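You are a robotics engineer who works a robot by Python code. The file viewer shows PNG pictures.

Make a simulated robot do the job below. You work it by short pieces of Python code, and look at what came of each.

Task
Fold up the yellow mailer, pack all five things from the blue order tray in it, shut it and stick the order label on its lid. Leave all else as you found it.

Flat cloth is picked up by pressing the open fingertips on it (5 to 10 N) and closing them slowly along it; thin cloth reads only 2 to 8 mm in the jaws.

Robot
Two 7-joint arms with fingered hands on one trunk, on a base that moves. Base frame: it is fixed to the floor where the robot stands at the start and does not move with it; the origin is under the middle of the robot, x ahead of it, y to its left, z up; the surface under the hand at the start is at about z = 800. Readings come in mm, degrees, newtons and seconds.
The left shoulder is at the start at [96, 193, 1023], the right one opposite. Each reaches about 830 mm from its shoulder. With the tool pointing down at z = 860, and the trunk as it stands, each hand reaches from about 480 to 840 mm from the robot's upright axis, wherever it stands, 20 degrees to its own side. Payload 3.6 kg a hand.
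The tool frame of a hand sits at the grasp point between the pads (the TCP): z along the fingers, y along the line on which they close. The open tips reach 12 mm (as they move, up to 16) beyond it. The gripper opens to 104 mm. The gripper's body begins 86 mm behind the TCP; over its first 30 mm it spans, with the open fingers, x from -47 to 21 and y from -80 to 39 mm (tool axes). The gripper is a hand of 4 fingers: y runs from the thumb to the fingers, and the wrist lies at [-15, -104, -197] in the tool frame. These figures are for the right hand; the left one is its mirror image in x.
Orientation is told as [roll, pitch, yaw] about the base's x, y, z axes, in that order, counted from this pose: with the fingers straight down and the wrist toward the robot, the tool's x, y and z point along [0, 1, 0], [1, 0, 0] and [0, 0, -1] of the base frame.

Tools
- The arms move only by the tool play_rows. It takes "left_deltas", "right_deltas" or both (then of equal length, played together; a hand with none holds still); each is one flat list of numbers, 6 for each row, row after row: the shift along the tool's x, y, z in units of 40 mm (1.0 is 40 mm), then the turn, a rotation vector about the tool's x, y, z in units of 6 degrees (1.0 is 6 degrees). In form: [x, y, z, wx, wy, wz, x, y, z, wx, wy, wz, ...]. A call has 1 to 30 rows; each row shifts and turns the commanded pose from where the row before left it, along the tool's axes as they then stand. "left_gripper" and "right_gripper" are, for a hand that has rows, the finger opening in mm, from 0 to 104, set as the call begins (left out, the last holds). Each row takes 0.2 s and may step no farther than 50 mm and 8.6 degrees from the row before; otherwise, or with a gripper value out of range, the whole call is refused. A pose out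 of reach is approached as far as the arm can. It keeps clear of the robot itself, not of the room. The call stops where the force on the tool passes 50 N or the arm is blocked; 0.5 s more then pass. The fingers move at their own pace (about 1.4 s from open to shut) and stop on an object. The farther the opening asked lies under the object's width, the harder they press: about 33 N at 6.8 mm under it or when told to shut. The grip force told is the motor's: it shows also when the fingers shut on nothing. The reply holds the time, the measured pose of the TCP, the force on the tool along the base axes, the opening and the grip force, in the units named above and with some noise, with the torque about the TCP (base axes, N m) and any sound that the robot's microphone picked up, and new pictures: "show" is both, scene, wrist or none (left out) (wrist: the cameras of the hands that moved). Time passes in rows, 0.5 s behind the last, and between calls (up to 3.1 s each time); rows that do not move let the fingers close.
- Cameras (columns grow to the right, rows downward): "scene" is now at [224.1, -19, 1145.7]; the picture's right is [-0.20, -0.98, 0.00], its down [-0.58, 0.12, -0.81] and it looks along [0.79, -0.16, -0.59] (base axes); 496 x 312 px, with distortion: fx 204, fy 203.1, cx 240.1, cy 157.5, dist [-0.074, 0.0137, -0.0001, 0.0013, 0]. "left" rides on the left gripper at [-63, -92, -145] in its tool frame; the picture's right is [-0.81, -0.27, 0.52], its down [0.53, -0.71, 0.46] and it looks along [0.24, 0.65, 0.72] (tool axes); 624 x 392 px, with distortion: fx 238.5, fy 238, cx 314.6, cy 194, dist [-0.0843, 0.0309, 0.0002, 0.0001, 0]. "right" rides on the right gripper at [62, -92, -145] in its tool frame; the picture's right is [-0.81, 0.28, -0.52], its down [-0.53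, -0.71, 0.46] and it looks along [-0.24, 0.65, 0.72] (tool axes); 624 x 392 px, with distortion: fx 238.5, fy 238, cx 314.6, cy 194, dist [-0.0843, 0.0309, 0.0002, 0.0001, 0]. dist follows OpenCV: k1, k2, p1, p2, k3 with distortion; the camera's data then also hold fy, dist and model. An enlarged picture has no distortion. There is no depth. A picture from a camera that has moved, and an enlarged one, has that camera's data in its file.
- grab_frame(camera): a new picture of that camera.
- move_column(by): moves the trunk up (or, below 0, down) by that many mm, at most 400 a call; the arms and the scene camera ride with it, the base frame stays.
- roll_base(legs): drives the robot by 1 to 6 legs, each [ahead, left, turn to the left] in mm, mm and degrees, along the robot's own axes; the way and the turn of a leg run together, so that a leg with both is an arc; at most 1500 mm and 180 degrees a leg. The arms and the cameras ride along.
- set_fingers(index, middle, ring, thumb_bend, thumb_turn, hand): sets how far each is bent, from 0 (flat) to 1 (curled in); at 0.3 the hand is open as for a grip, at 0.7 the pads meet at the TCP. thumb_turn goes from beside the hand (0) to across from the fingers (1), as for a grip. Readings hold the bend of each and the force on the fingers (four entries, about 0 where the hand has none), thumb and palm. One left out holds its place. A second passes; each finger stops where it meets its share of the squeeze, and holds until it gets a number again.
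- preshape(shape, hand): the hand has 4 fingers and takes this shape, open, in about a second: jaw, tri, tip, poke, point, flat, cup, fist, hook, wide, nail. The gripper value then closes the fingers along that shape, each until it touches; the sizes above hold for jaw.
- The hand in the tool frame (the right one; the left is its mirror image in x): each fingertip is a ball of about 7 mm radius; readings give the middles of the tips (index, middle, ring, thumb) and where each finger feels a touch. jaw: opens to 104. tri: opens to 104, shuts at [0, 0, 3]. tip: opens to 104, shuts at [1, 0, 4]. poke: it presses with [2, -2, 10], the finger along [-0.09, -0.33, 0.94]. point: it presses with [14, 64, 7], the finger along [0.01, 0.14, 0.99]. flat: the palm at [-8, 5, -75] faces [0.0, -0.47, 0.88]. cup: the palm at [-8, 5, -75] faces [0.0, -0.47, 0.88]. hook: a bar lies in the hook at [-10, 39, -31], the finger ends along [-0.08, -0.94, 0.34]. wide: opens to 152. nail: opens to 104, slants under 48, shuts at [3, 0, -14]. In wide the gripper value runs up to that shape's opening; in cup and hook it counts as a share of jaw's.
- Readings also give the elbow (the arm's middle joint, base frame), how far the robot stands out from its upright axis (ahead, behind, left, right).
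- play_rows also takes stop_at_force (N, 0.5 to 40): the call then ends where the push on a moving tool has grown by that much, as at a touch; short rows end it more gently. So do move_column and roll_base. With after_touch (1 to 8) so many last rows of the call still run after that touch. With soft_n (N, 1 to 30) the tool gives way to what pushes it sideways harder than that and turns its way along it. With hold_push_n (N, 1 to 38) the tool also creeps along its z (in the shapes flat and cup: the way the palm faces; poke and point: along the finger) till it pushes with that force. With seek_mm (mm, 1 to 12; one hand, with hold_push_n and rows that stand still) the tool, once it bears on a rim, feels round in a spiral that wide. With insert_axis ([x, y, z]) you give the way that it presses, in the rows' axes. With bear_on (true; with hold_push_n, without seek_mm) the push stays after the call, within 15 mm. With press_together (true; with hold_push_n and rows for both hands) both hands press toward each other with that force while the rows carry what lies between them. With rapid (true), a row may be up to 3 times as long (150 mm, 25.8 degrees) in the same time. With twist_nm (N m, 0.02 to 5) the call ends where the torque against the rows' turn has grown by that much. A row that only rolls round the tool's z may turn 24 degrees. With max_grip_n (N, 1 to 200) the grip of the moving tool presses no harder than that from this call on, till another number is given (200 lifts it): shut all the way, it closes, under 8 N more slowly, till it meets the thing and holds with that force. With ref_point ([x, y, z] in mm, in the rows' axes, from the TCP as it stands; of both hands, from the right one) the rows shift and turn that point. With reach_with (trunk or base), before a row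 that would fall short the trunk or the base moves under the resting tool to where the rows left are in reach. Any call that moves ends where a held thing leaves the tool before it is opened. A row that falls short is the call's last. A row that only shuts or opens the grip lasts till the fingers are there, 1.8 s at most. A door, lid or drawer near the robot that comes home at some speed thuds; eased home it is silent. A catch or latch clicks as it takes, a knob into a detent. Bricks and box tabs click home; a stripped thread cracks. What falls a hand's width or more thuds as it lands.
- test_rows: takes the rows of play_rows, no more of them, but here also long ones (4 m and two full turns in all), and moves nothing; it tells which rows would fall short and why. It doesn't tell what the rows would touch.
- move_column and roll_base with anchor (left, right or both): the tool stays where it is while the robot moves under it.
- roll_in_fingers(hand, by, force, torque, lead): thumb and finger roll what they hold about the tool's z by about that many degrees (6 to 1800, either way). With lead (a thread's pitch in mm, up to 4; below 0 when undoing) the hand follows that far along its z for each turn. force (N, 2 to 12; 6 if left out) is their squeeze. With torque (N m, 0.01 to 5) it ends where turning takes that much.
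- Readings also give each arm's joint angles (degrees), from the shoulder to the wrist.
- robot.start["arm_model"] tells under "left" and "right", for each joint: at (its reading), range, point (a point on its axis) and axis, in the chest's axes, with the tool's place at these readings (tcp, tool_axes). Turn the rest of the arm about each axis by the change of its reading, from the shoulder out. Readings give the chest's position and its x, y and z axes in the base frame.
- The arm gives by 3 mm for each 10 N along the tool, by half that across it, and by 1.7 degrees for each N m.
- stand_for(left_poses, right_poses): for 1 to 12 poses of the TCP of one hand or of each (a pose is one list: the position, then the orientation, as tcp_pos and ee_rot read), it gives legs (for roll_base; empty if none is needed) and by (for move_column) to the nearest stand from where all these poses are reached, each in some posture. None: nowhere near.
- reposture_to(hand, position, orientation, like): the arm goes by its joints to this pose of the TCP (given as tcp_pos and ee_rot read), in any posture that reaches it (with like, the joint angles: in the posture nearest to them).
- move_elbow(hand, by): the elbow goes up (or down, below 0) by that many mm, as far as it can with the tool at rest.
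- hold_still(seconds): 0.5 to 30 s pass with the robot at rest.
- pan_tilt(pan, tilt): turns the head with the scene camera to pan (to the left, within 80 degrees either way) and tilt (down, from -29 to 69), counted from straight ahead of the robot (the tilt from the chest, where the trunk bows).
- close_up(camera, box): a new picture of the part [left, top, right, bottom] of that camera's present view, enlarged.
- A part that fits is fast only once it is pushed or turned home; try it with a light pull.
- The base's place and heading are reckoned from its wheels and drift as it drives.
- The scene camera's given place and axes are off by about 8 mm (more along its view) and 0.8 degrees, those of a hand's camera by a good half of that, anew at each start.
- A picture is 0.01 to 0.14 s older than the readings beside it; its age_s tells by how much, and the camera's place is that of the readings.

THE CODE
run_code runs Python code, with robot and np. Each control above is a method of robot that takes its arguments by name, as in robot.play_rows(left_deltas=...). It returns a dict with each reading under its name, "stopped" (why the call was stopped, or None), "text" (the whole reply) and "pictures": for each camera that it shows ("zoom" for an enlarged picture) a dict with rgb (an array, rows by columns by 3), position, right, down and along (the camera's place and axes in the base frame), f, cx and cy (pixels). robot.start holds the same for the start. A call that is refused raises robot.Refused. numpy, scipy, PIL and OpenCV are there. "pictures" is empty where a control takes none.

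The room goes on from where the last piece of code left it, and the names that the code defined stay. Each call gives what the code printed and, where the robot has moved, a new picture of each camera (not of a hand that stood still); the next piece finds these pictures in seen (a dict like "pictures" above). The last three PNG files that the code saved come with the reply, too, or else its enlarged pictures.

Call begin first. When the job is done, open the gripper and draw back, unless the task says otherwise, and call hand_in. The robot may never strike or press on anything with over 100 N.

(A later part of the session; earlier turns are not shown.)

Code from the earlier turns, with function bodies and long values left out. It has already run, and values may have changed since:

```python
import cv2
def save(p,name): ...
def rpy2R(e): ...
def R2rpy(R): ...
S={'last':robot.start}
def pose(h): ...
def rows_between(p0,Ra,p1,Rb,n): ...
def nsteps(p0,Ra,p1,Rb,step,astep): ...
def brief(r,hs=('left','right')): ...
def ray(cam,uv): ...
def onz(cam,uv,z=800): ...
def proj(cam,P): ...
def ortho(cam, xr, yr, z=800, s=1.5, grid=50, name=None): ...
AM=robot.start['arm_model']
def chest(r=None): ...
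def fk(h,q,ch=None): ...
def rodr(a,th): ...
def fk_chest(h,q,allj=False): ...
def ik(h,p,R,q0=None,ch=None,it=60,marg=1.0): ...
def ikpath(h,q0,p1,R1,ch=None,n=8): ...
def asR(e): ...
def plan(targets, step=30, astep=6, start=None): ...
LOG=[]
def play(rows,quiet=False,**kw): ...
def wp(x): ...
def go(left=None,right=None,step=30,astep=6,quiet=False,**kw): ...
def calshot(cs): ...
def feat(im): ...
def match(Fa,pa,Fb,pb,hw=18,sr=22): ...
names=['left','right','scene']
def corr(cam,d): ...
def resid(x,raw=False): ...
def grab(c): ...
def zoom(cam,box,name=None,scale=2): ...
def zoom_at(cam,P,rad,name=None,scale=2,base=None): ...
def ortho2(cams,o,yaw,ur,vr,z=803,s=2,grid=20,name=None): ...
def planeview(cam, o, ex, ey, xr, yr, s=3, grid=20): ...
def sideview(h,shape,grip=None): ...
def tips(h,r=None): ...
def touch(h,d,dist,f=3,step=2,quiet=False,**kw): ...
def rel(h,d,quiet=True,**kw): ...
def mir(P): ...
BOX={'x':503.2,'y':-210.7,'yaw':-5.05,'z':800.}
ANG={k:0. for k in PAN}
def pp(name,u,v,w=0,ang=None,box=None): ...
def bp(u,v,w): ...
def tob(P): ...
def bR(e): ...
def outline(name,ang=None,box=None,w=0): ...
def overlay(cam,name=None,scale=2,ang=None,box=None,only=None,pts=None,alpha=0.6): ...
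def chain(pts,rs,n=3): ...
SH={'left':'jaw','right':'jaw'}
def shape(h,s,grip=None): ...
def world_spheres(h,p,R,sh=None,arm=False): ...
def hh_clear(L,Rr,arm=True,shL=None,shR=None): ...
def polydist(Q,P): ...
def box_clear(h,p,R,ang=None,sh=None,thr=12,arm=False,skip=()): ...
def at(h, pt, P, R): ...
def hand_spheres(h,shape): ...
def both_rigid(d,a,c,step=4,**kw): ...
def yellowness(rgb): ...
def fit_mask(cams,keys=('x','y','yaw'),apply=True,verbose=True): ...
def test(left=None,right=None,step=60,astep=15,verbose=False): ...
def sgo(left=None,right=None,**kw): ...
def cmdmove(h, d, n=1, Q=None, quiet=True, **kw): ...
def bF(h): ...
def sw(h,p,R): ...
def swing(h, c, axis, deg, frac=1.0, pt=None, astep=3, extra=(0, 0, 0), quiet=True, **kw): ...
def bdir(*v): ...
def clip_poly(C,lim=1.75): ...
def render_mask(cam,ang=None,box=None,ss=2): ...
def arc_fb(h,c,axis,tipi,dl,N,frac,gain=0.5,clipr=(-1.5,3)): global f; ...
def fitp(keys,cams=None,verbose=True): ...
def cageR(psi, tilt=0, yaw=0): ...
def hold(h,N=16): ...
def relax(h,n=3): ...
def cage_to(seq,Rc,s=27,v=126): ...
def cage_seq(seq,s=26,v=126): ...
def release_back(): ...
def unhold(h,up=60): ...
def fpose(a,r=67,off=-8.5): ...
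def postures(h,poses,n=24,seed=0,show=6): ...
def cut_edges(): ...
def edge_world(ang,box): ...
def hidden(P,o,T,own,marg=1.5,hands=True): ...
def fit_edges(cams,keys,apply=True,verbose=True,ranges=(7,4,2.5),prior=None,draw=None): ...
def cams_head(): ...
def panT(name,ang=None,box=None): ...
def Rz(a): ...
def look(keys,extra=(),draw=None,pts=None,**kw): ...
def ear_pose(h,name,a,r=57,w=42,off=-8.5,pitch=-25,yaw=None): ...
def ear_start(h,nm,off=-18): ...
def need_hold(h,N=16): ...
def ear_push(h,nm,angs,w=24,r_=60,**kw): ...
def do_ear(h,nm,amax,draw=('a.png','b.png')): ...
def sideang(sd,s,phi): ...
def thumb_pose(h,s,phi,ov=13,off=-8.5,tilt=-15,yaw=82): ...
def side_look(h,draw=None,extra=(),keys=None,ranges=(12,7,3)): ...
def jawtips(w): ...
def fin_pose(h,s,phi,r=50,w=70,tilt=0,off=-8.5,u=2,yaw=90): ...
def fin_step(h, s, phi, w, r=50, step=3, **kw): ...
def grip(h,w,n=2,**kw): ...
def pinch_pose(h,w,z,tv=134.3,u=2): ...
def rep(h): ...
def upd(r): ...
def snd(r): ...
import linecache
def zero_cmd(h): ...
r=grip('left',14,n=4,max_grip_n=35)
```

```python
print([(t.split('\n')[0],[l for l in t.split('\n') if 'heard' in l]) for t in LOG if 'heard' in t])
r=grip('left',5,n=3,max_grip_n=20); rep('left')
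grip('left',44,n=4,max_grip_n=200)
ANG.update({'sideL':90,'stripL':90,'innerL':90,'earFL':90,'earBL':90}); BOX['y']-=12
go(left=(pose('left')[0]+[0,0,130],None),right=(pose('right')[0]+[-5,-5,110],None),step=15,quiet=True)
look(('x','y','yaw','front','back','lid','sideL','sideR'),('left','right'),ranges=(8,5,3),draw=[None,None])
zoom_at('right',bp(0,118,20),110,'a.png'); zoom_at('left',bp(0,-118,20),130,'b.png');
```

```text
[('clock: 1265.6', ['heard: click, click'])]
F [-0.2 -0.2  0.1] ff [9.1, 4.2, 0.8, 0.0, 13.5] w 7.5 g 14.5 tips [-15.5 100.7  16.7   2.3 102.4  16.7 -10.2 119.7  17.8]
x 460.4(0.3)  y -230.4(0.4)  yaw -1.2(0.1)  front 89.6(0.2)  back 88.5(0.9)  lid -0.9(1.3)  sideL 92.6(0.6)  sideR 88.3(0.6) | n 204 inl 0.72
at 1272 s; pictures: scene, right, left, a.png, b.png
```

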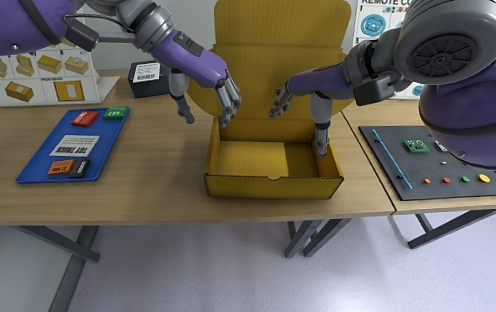

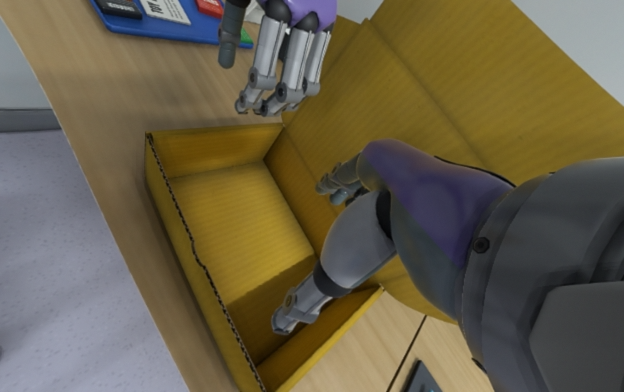

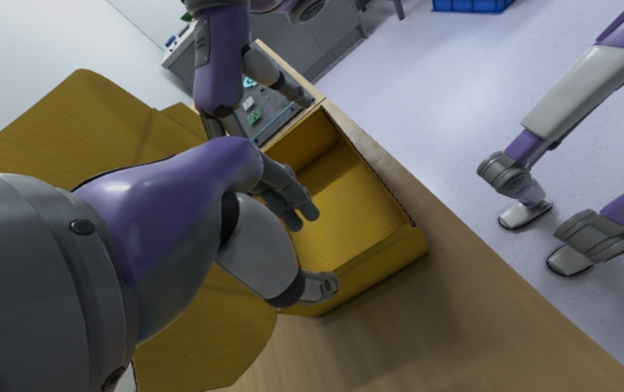

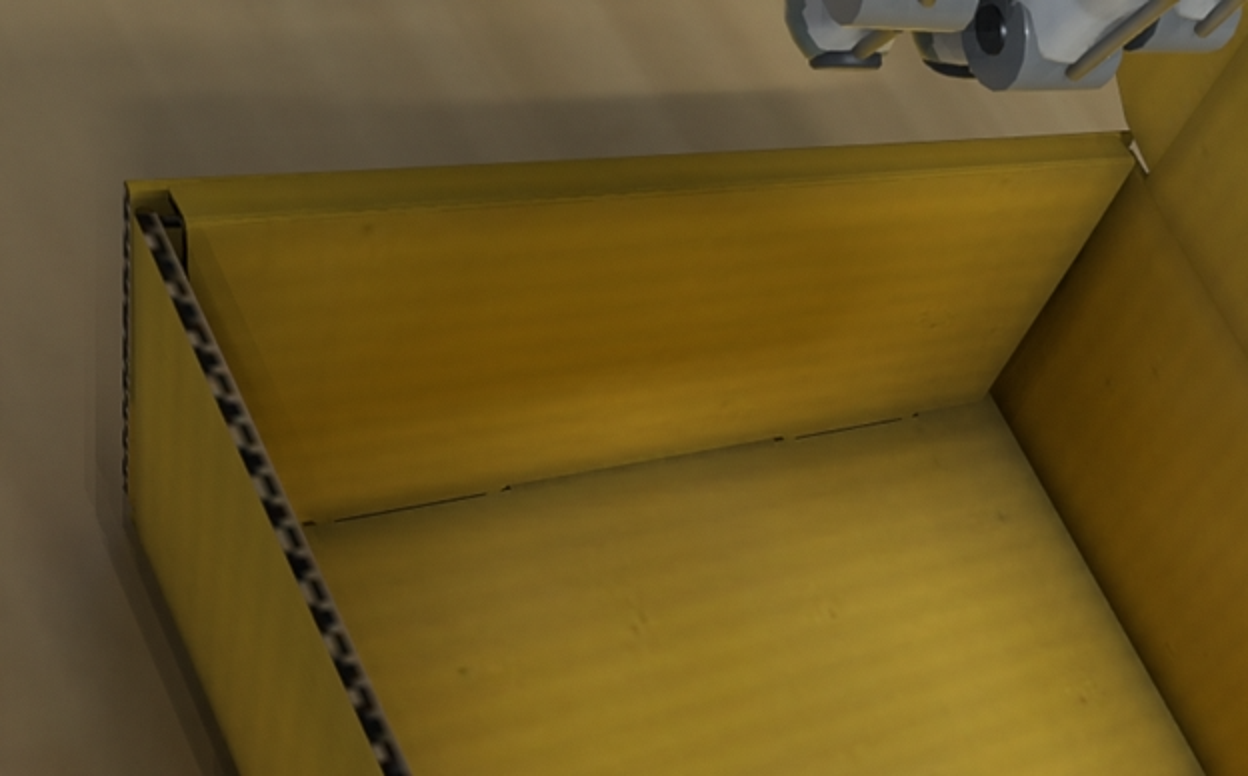

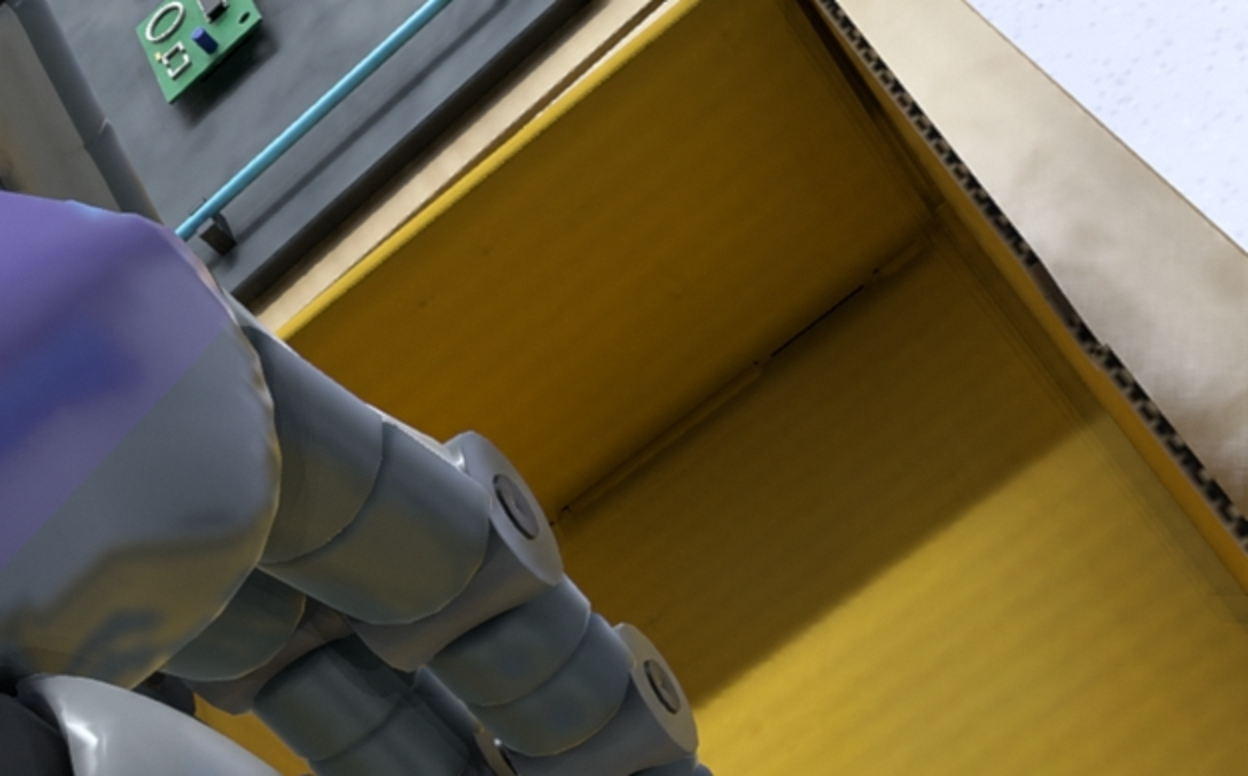

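```python
ANG.update(sideL=90,sideR=90)
p,R=pose('left'); sgo(left=[(p+[-15,30,40],R),(np.array([430,60,1010.]),bR([0,0,-50]))],step=25,quiet=True)
look(('x','y','yaw','front','back','lid'),('left','right'),ranges=(6,4,2.5))
T=at('right',[-5,0,3],bp(0,-122.3,17),bR([0,0,90])); W=[(T[0]+[-10,0,150],T[1]),(T[0]+[0,0,100],T[1])]
print([(sw('right',*w),box_clear('right',*w,thr=12,arm=True)) for w in W])
sgo(right=W,step=20,quiet=True); grip('right',40,n=3); SH['right']=40.
print(box_clear('right',*T,thr=10,arm=True))
sgo(right=T,step=12,quiet=True)
grip('right',4,n=6,max_grip_n=28); rep('right')
grip('right',44,n=4,max_grip_n=200)
p,R=pose('right'); sgo(right=[(p+[0,0,110],R),(np.array([400,-430,1000.]),bR([0,0,70]))],step=20,quiet=True)
r=upd(robot.pan_tilt(pan=38,tilt=42))
zoom_at('scene',[560,270,810],200,'a.png');
```

```text
x 459.6(0.5)  y -231.9(0.3)  yaw -1.2(0.1)  front 90.3(0.3)  back 85.4(1.2)  lid 4.0(1.8) | n 166 inl 0.80
[(410, []), (412, [])]
[('base', 'indextip', 7), ('base', 'middletip', 6), ('table', 'middletip', 8)]
F [-0.3 -0.1 -0.1] ff [5.2, 2.2, 1.0, 0.0, 8.4] w 5.6 g 9.0 tips [ -11.7 -113.    16.4    5.5 -112.8   16.4   -6.9 -132.6   17.2]
at 1292 s; pictures: scene, right, left, a.png
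```

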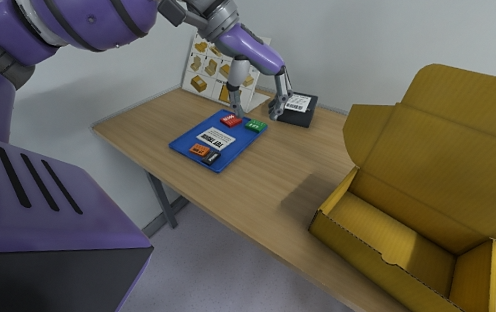

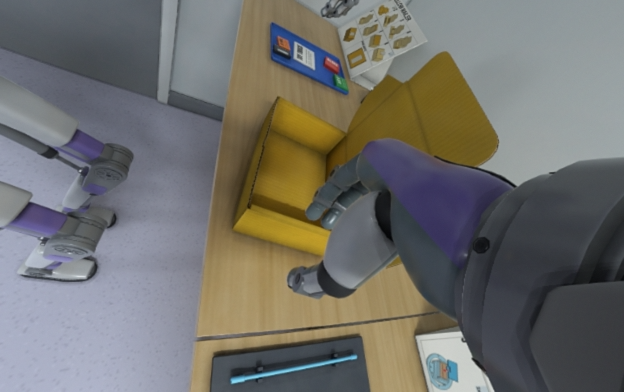

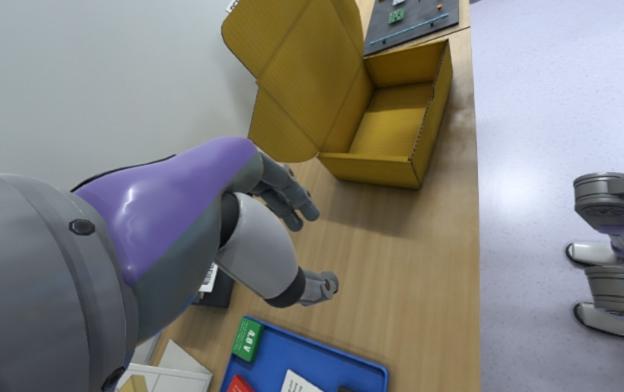

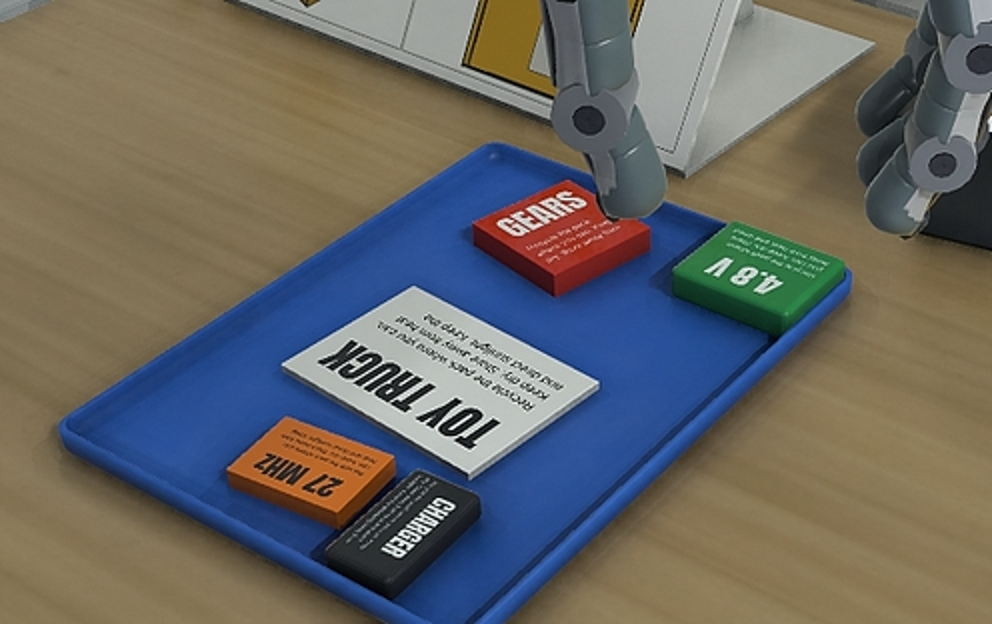

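```python
r=upd(robot.roll_base(legs=[[20,100,0]])); print(r['robot x, y, heading'])
T=(np.array([505,190,940.]),bR([0,0,0])); T=(T[0],rpy2R([0,0,-10]))
print(sw('left',*T))
sgo(left=T,step=25,quiet=True)
r=upd(robot.pan_tilt(pan=35,tilt=42))
V1=zoom_at('left',[560,270,815],190,'a.png'); V2=zoom_at('scene',[560,270,815],190,'b.png')
```

```text
[-2.5, -76.2, 0.7]
350
at 1296 s; pictures: scene, right, left, a.png, b.png
```

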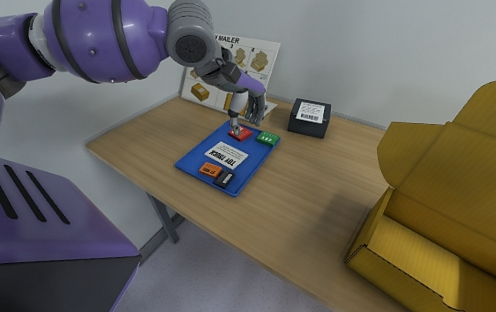

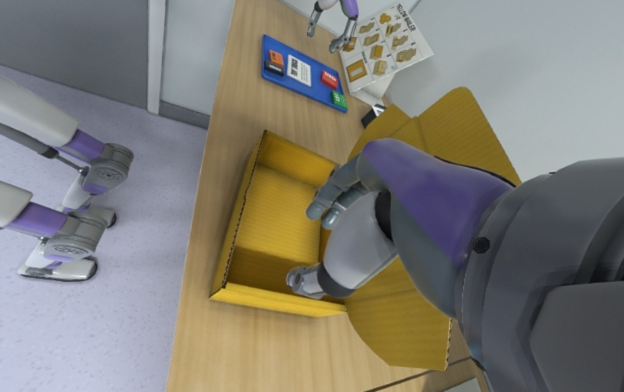

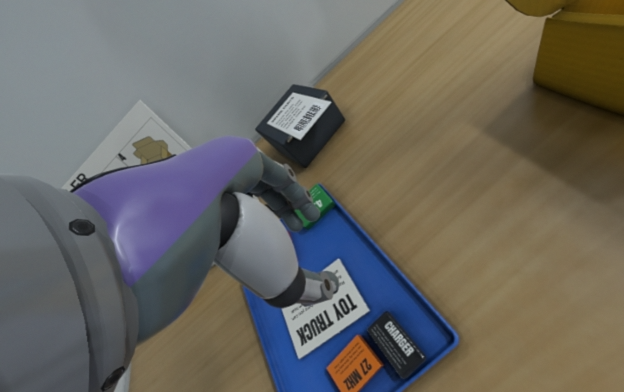

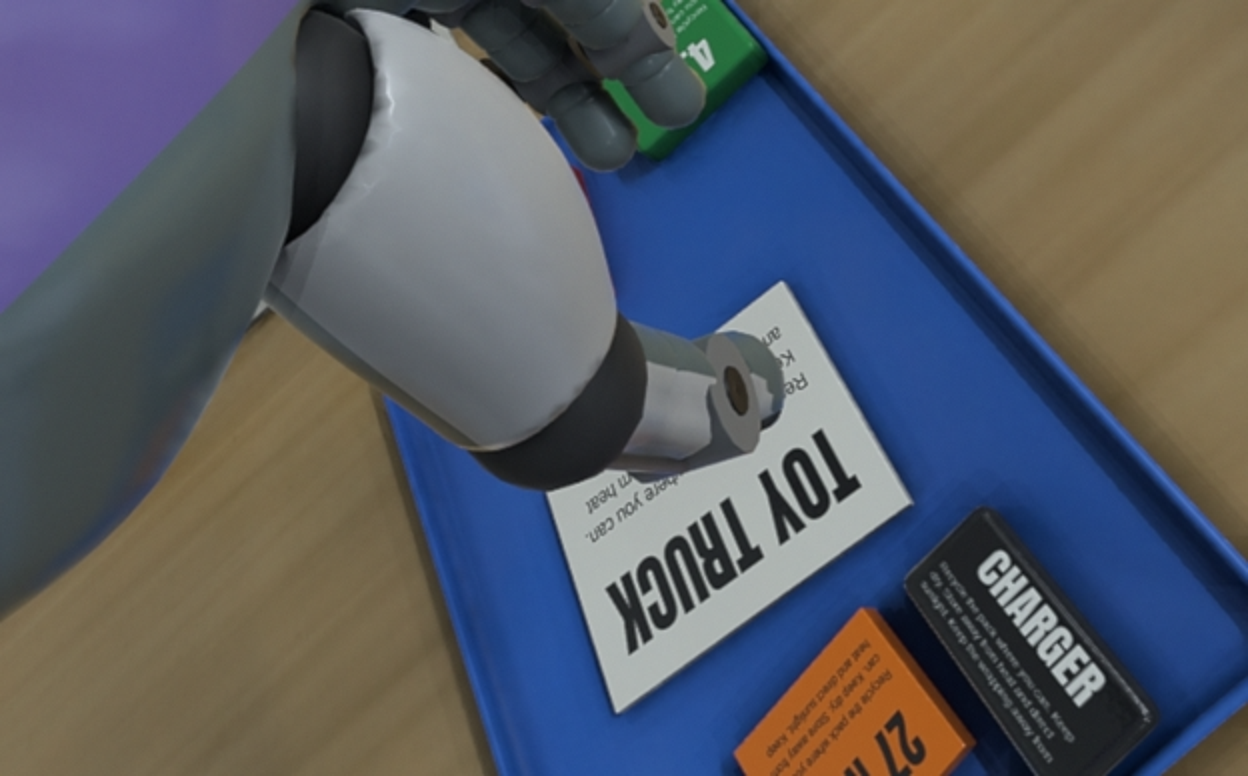

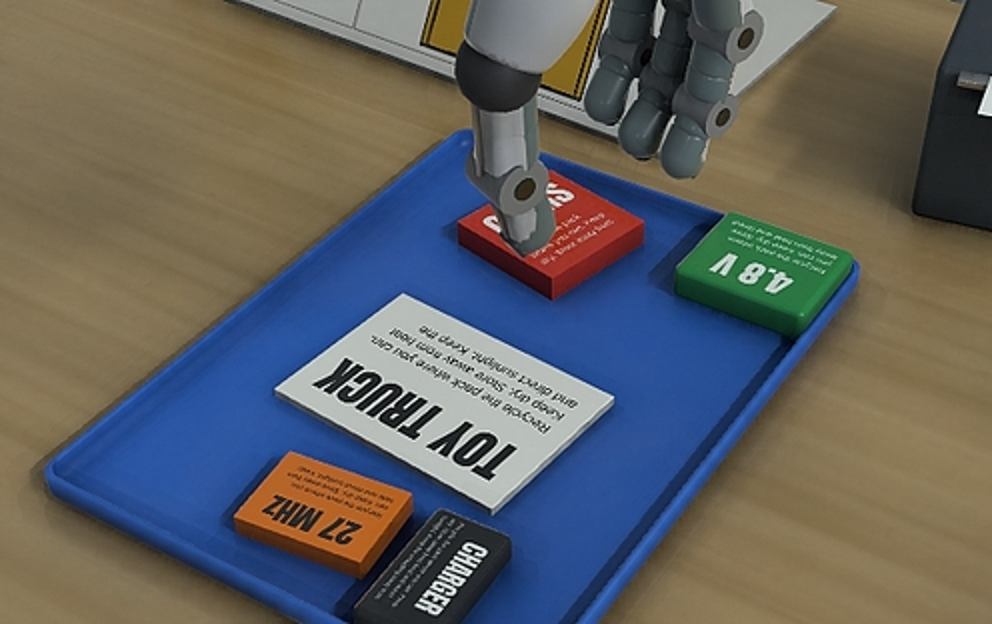

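```python
T=(np.array([450,390,930.]),rpy2R([0,0,0])); print(sw('left',*T))
sgo(left=T,step=25,quiet=True)
V1=zoom_at('left',[520,255,815],150,'a.png'); V2=zoom_at('scene',[560,270,815],190,'b.png')
T=(np.array([590,390,930.]),rpy2R([0,0,0])); print(sw('left',*T))
sgo(left=T,step=25,quiet=True)
V3=zoom_at('left',[640,255,815],130,'c.png')
```

```text
398
503
at 1300 s; pictures: scene, left, a.png, b.png, c.png
```

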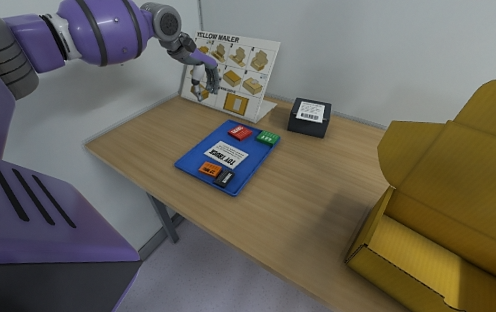

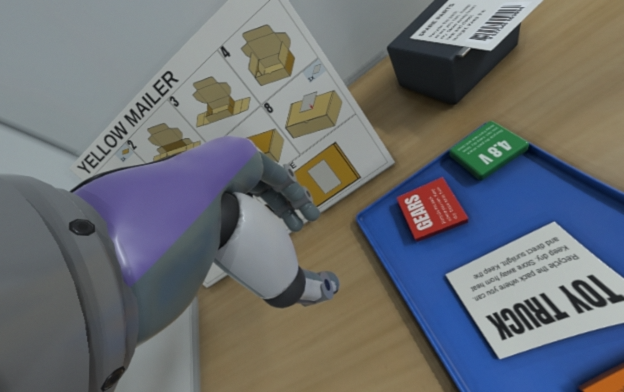

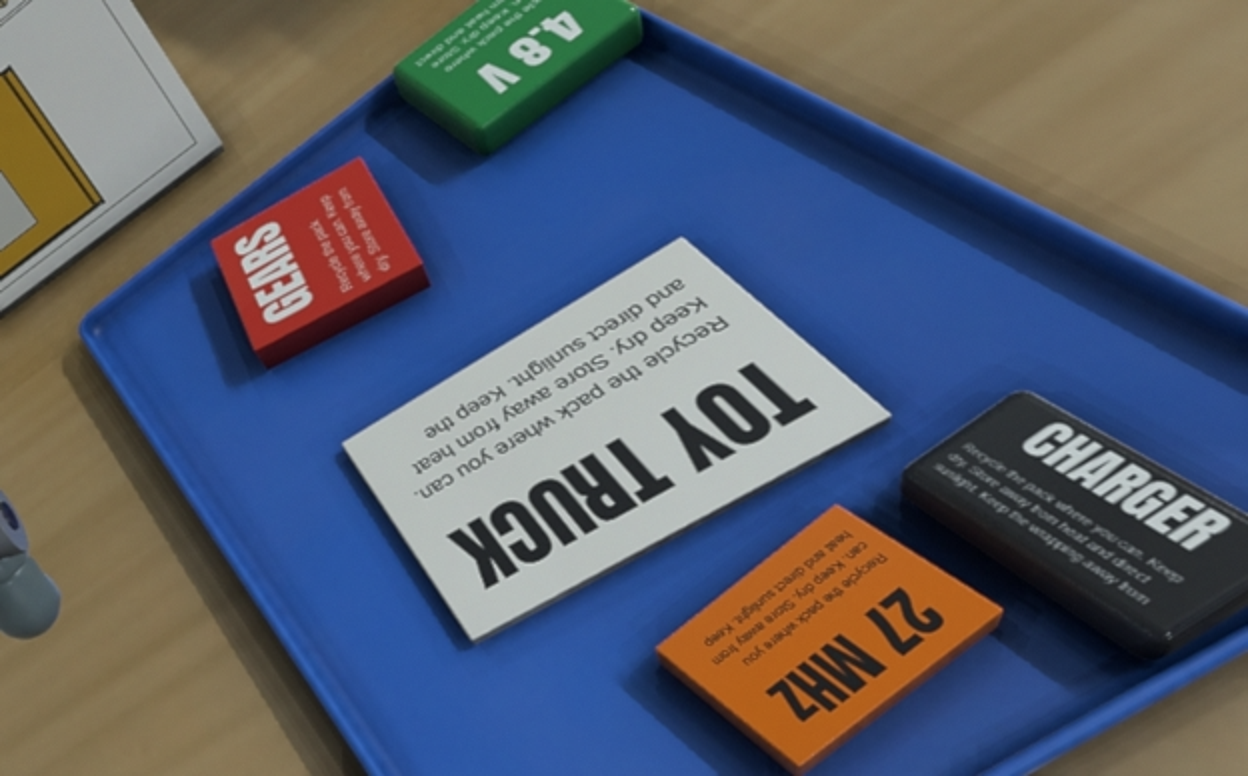

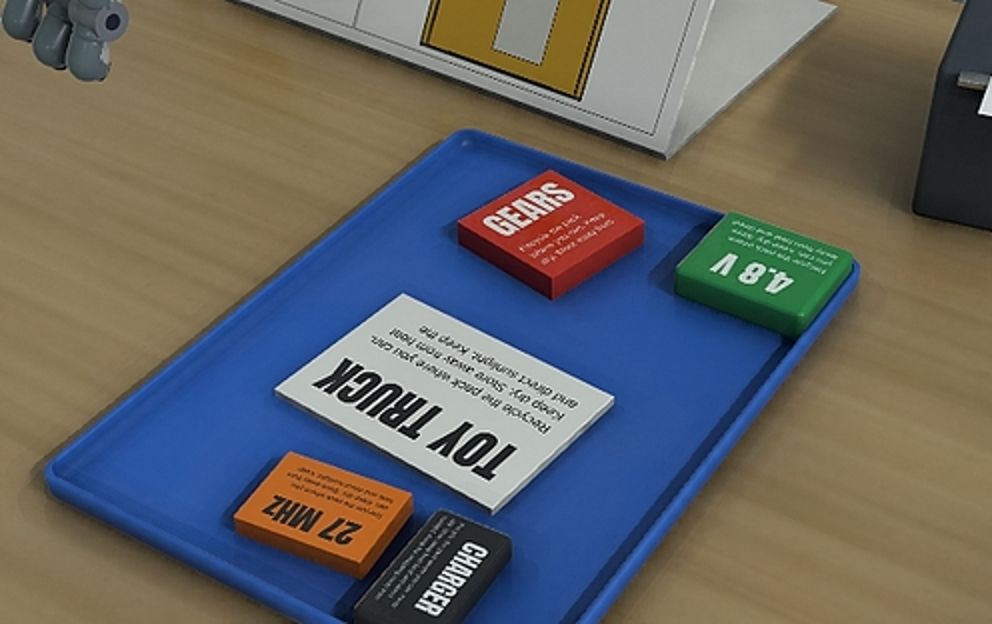

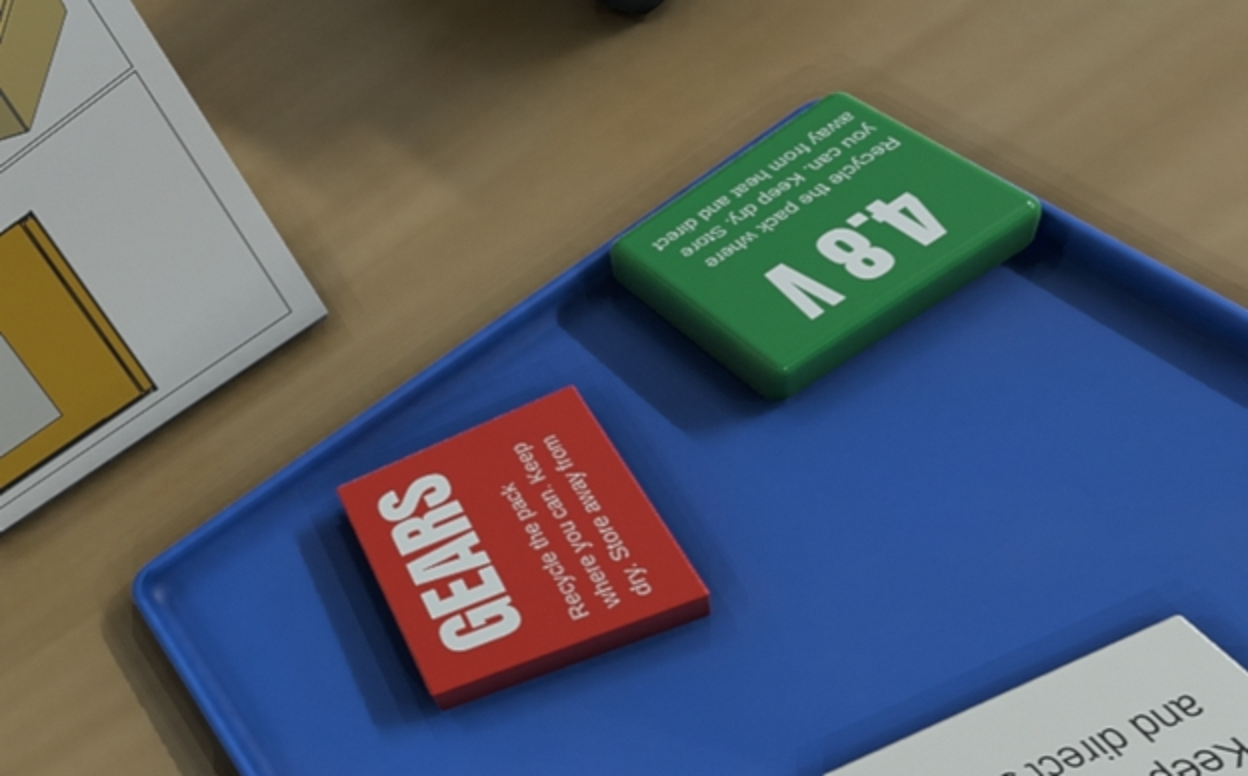

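```python
def tri(*obs):
    A=np.zeros((3,3)); b=np.zeros(3); rs=[]
    for c,uv in obs:
        d=ray(c,(np.array(uv,float)+0.5)/2-0.5)[0]; M=np.eye(3)-np.outer(d,d); A+=M; b+=M@c['position']; rs.append((M,c['position']))
    P=np.linalg.solve(A,b); return P,max(np.linalg.norm(M@(P-o)) for M,o in rs)
C={'red':[[(V1,(361,157)),(V2,(644,223)),(V3,(573,385))],[(V1,(424,270)),(V2,(552,277)),(V3,(708,594))],[(V1,(257,352)),(V2,(457,222)),(V3,(435,695))],[(V1,(210,242)),(V2,(549,169)),(V3,(338,488))]],
'redb':[[(V1,(429,287)),(V2,(552,300)),(V3,(709,613))],[(V1,(268,367)),(V2,(459,243)),(V3,(442,709))]],
'white':[[(V1,(682,237)),(V2,(615,397))],[(V1,(891,414)),(V2,(495,511))],[(V1,(474,640)),(V2,(275,389))],[(V1,(342,444)),(V2,(403,293))]],
'orange':[[(V1,(837,504)),(V2,(413,492))],[(V1,(1003,609)),(V2,(362,562))],[(V1,(799,767)),(V2,(234,518))],[(V1,(656,650)),(V2,(289,451))]],
'black':[[(V1,(1024,389)),(V2,(513,536))],[(V1,(903,472)),(V2,(442,507))],[(V1,(1168,645)),(V2,(355,603))]],
'green':[[(V3,(838,90)),(V2,(856,252))],[(V3,(1043,203)),(V2,(803,318))],[(V3,(787,373)),(V2,(675,275)),(V1,(487,130))],[(V3,(610,247)),(V2,(729,211))]],
'tray':[[(V3,(140,582)),(V2,(464,133)),(V1,(84,324))]]}
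PT={}
for k,v in C.items():
    PT[k]=np.array([tri(*o)[0] for o in v]); print(k); 
    for o in v: P,e=tri(*o); print('   ',P,round(e,1))
    Q=PT[k]; 
    if len(Q)>2: print('   sides',[(round(np.linalg.norm((Q[i]-Q[i-1])[:2]),1),round(np.degrees(np.arctan2(*(Q[i]-Q[i-1])[[1,0]])),1)) for i in range(len(Q))],Q.mean(0))
V4=zoom_at('scene',[550,260,815],250)
ortho(V4,(380,740),(130,410),z=815,s=2.6,grid=20,name='a.png');
```

```text
red
    [645.4 257.8 814.8] 0.9
    [590.3 266.8 814.8] 1.1
    [598.5 321.1 815.5] 0.9
    [653.5 313.  815.9] 0.7
   sides [(np.float64(55.8), np.float64(-98.3)), (np.float64(55.8), np.float64(170.7)), (np.float64(55.0), np.float64(81.4)), (np.float64(55.6), np.float64(-8.4))] [622.  289.7 815.2]
redb
    [591.  266.8 803.9] 0.7
    [599.3 321.1 804.8] 1.4
white
    [553.2 210.5 807.6] 0.2
    [480.5 211.6 806.4] 0.4
    [482.  316.3 807.9] 0.4
    [555.5 315.  808. ] 0.3
   sides [(np.float64(104.6), np.float64(-91.2)), (np.float64(72.7), np.float64(179.1)), (np.float64(104.7), np.float64(89.2)), (np.float64(73.5), np.float64(-1.0))] [517.8 263.3 807.5]
orange
    [465.8 235.9 813.2] 0.2
    [431.2 229.2 812.5] 0.2
    [421.7 278.  812. ] 0.5
    [456.4 284.9 812.8] 0.3
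   sides [(np.float64(49.9), np.float64(-79.1)), (np.float64(35.3), np.float64(-169.1)), (np.float64(49.7), np.float64(101.0)), (np.float64(35.4), np.float64(11.2))] [443.8 257.  812.6]
black
    [467.6 194.5 815. ] 0.1
    [464.7 222.4 814.6] 0.1
    [412.6 216.5 817.2] 0.5
   sides [(np.float64(59.2), np.float64(-21.9)), (np.float64(28.1), np.float64(96.0)), (np.float64(52.4), np.float64(-173.6))] [448.3 211.1 815.6]
green
    [674.8 174.9 816.9] 0.9
    [626.4 172.  815.9] 0.0
    [621.1 226.6 816.3] 1.2
    [670.6 232.  816.7] 0.2
   sides [(np.float64(57.2), np.float64(-85.8)), (np.float64(48.5), np.float64(-176.5)), (np.float64(54.9), np.float64(95.5)), (np.float64(49.9), np.float64(6.2))] [648.2 201.4 816.5]
tray
    [662.8 367.1 810.4] 1.2
at 1300 s; pictures: a.png
```

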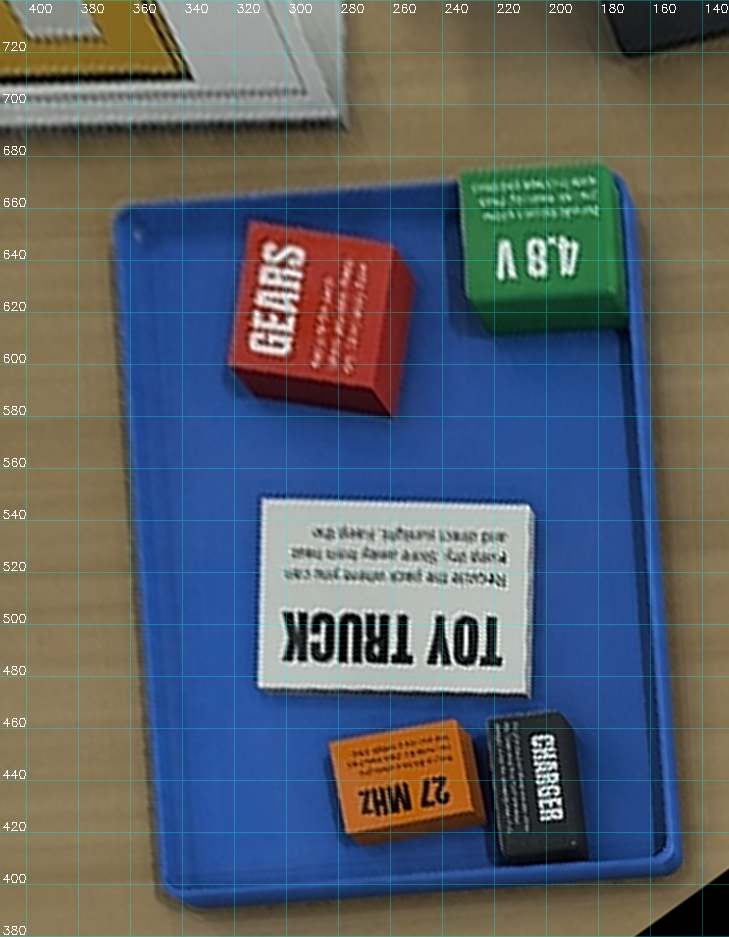

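```python
ITEM={'red':dict(c=[622,289.7],yaw=-8.5,a=55.5,b=55.5,top=815.2),'white':dict(c=[517.8,263.3],yaw=-1,a=73.5,b=104.7,top=807.5),'orange':dict(c=[443.8,257],yaw=11,a=35.4,b=49.8,top=812.6),'black':dict(c=[440.5,205.5],yaw=6,a=55,b=30,top=816),'green':dict(c=[648.2,201.4],yaw=5,a=50,b=57,top=816.5)}
Tp=(np.array([230,-540,1010.]),rpy2R([0,0,25])); print(sw('right',*Tp))
Tl=(np.array([450,260,980.]),rpy2R([0,0,-30]))
sgo(right=Tp,left=Tl,step=25,quiet=True)
print(S['last']['stands out'],S['last']['right_elbow'])
r=upd(robot.roll_base(legs=[[55,120,0]])); print(r['robot x, y, heading'],r['stopped'])
for nm,T in [('red',(np.array([622,290,812.]),rpy2R([0,0,-98]))),('green',(np.array([630,215,812.]),rpy2R([0,0,5]))),('orange',(np.array([444,257,812.]),rpy2R([0,0,11]))),('black',(np.array([440,205,812.]),rpy2R([0,0,-84]))),('drop',(bp(35,-62,14),bR([0,0,-80]))),('dropup',(bp(0,-62,130),bR([0,0,-80])))]:
    print(nm,sw('left',*T),test(left=[(T[0]+[0,0,100],T[1]),T]),hh_clear(T,pose('right')))
upd(robot.pan_tilt(pan=0,tilt=50));
```

```text
Traceback (most recent call last):
  File "code130", line 2, in <module>
    Tp=(np.array([230,-540,1010.]),rpy2R([0,0,25])); print(sw('right',*Tp))
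                                                           ~~^^^^^^^^^^^^^
  File "code38", line 3, in sw
    _,_,pts,_=fk(h,S['last'][h+'_joint angles']); w=np.array(p)+asR(R)@[-15 if h=='right' else 15,-104,-197]; return round(float(np.linalg.norm(w-pts[1])))
              ~~^^^^^^^^^^^^^^^^^^^^^^^^^^^^^^^^
  File "code6", line 15, in fk
    c,Rc=ch or chest(); P,Rt,pts,axs=fk_chest(h,q,True)
                                     ~~~~~~~~^^^^^^^^^^
  File "code7", line 10, in fk_chest
    a=AX[h][i]; p=PT[h][i]
                  ~~^^^
KeyError: 'right'
at 1300 s; pictures: none, as the robot has not moved
```

```python
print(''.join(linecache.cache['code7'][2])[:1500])
import types
used=set()
for n,f in list(globals().items()):
    if isinstance(f,types.FunctionType) and f.__code__.co_filename.startswith('code'):
        def names(co):
            s=set(co.co_names)
            for c in co.co_consts:
                if isinstance(c,types.CodeType): s|=names(c)
            return s
        used|={k for k in names(f.__code__) if k in globals() and not callable(globals()[k]) and not isinstance(globals()[k],types.ModuleType)}
print(sorted(used))
```

```text
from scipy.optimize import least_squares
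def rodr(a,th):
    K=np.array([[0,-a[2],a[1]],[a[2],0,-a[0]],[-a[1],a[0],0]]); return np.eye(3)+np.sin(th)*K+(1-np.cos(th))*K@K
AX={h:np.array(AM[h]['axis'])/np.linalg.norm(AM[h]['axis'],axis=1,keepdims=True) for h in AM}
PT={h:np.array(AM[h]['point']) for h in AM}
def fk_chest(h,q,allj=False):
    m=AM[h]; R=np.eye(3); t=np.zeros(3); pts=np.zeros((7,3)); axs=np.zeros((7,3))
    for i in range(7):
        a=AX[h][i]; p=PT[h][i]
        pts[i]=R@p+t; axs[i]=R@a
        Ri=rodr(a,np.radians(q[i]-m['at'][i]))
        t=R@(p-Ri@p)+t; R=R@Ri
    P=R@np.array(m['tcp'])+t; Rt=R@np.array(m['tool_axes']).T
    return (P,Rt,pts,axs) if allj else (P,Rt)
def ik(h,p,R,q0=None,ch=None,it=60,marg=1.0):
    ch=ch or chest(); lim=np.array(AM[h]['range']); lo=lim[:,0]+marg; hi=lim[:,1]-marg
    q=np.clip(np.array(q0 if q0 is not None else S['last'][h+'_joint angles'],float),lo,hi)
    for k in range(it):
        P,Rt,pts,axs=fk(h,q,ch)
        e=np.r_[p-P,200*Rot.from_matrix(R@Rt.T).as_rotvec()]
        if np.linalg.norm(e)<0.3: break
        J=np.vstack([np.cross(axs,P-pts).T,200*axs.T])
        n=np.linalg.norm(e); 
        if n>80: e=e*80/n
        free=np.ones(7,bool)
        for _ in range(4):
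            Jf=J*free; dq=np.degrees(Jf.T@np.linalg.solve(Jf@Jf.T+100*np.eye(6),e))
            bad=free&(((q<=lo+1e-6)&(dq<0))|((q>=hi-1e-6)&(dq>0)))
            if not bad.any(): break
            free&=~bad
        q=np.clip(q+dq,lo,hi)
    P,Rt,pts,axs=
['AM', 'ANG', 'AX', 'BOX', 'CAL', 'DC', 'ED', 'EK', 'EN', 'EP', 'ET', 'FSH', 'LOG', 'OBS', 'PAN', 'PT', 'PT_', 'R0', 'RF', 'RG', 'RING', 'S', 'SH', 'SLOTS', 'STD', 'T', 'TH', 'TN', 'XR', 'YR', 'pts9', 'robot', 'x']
at 1300 s; pictures: none, as the robot has not moved
```

```python
PT={h:np.array(AM[h]['point']) for h in AM}
print(fk('left',S['last']['left_joint angles'])[0],pose('left')[0])
Tp=(np.array([230,-540,1010.]),rpy2R([0,0,25])); print(sw('right',*Tp))
Tl=(np.array([450,260,980.]),rpy2R([0,0,-30]))
sgo(right=Tp,left=Tl,step=25,quiet=True)
print(S['last']['stands out'],S['last']['right_elbow'])
r=upd(robot.roll_base(legs=[[55,120,0]])); print(r['robot x, y, heading'],r['stopped'])
for nm,T in [('red',(np.array([622,290,812.]),rpy2R([0,0,-98]))),('green',(np.array([630,215,812.]),rpy2R([0,0,5]))),('orange',(np.array([444,257,812.]),rpy2R([0,0,11]))),('black',(np.array([440,205,812.]),rpy2R([0,0,-84]))),('drop',(bp(35,-62,14),bR([0,0,-80]))),('dropup',(bp(0,-62,130),bR([0,0,-80])))]:
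    print(nm,sw('left',*T),test(left=[(T[0]+[0,0,100],T[1]),T]),hh_clear(T,pose('right')))
upd(robot.pan_tilt(pan=0,tilt=50));
```

```text
[590.8 387.9 930.2] [590.  387.6 930. ]
358
[530.0, 282.0, 567.0, 587.0] [-123.2, -498.3, 1139.7]
[47.7, 41.0, 0.7] None
red 549 True (720.2, 'middle', 'index')
green 403 True (559.4, 'cam', 'index')
left hand would fall short: row 3, 4, 5 (row 3: joint 4 at its end (1 is at the shoulder); short by 43.0 mm and 12.0 degrees; the last pose is in reach with the trunk moved by 50.0 mm; with reach_with the robot looks for a place from which the rows are in reach)
left 
orange 223 False (549.2, 'cam', 'index')
black 332 True (585.5, 'index', 'index')
left hand would fall short: row 7, 8, 9, 10, 11, 12, 13, 14 (row 7: joint 2 at its end (1 is at the shoulder); short by 19.0 mm and 2.0 degrees; the last pose is in reach with the trunk moved by -200.0 mm; with reach_with the robot looks for a place from which the rows are in reach)
left 
drop 564 False (193.5, 'cam', 'index')
left hand would fall short: row 7, 8, 9, 10, 11, 12, 13, 14 (row 7: joint 2 at its end (1 is at the shoulder); short by 19.0 mm and 2.0 degrees; the last pose is in reach with the trunk moved by 50.0 mm; with reach_with the robot looks for a place from which the rows are in reach)
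left 
dropup 539 False (135.6, 'palm', 'middle')
at 1307 s; pictures: scene, right, left
```

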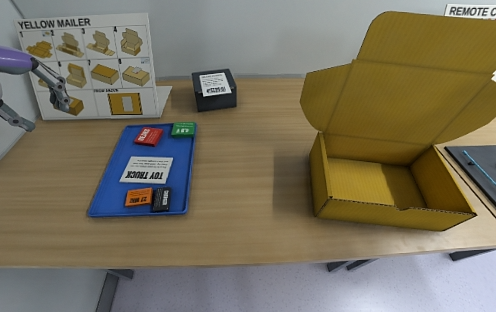

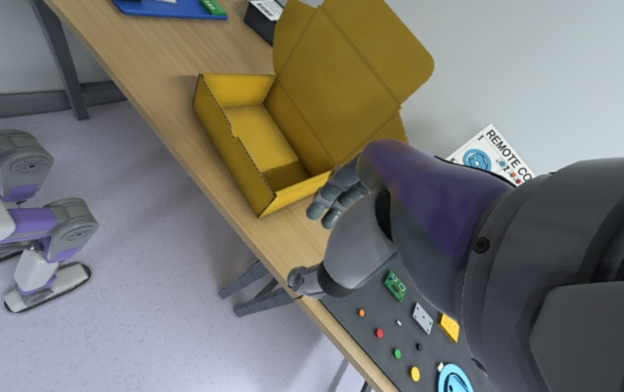

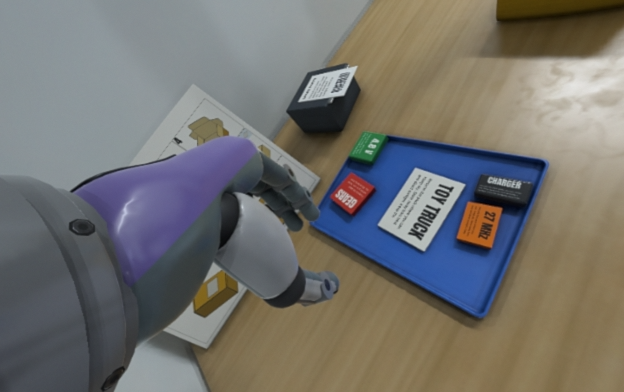

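```python
def corners(it,z=None):
    R=Rz(it['yaw']); return np.array([np.r_[it['c'],it['top'] if z is None else z]+R@[sa*it['a']/2,sb*it['b']/2,0] for sa,sb in ((1,1),(1,-1),(-1,-1),(-1,1))])
def show_items(cam,name,keys=None,scale=2,pts=None):
    im=cv2.resize(cam['rgb'],None,fx=scale,fy=scale,interpolation=cv2.INTER_CUBIC)
    for k in keys or ITEM:
        P=corners(ITEM[k]); Q=np.vstack([np.linspace(P[i],P[(i+1)%4],5) for i in range(4)])
        if ((Q-cam['position'])@cam['along']).min()<20: continue
        uv=(proj(cam,Q)+0.5)*scale-0.5; cv2.polylines(im,[(uv*16).astype(np.int32)],True,(255,255,0),1,cv2.LINE_AA,4)
    if pts is not None:
        for uv in (proj(cam,pts)+0.5)*scale-0.5: cv2.circle(im,tuple(np.round(uv).astype(int)),3,(255,0,255),-1)
    save(im,name)
def item_pose(k,yaw,z,x=4,h='left'):
    R=rpy2R([0,0,yaw]); return np.r_[ITEM[k]['c'],z]-R@np.array([x if h=='left' else -x,0,0]),R
show_items(zoom_at('left',[550,260,815],200),'a.png')
grip('left',70,n=2)
T=item_pose('red',-98.5,850)
sgo(left=[(T[0]+[-20,0,70],T[1]),T],step=20,quiet=True)
show_items(zoom_at('left',[622,290,825],110),'b.png'); show_items(zoom_at('scene',[622,270,825],110),'c.png')
```

```text
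at 1311 s; pictures: scene, left, a.png, b.png, c.png
```

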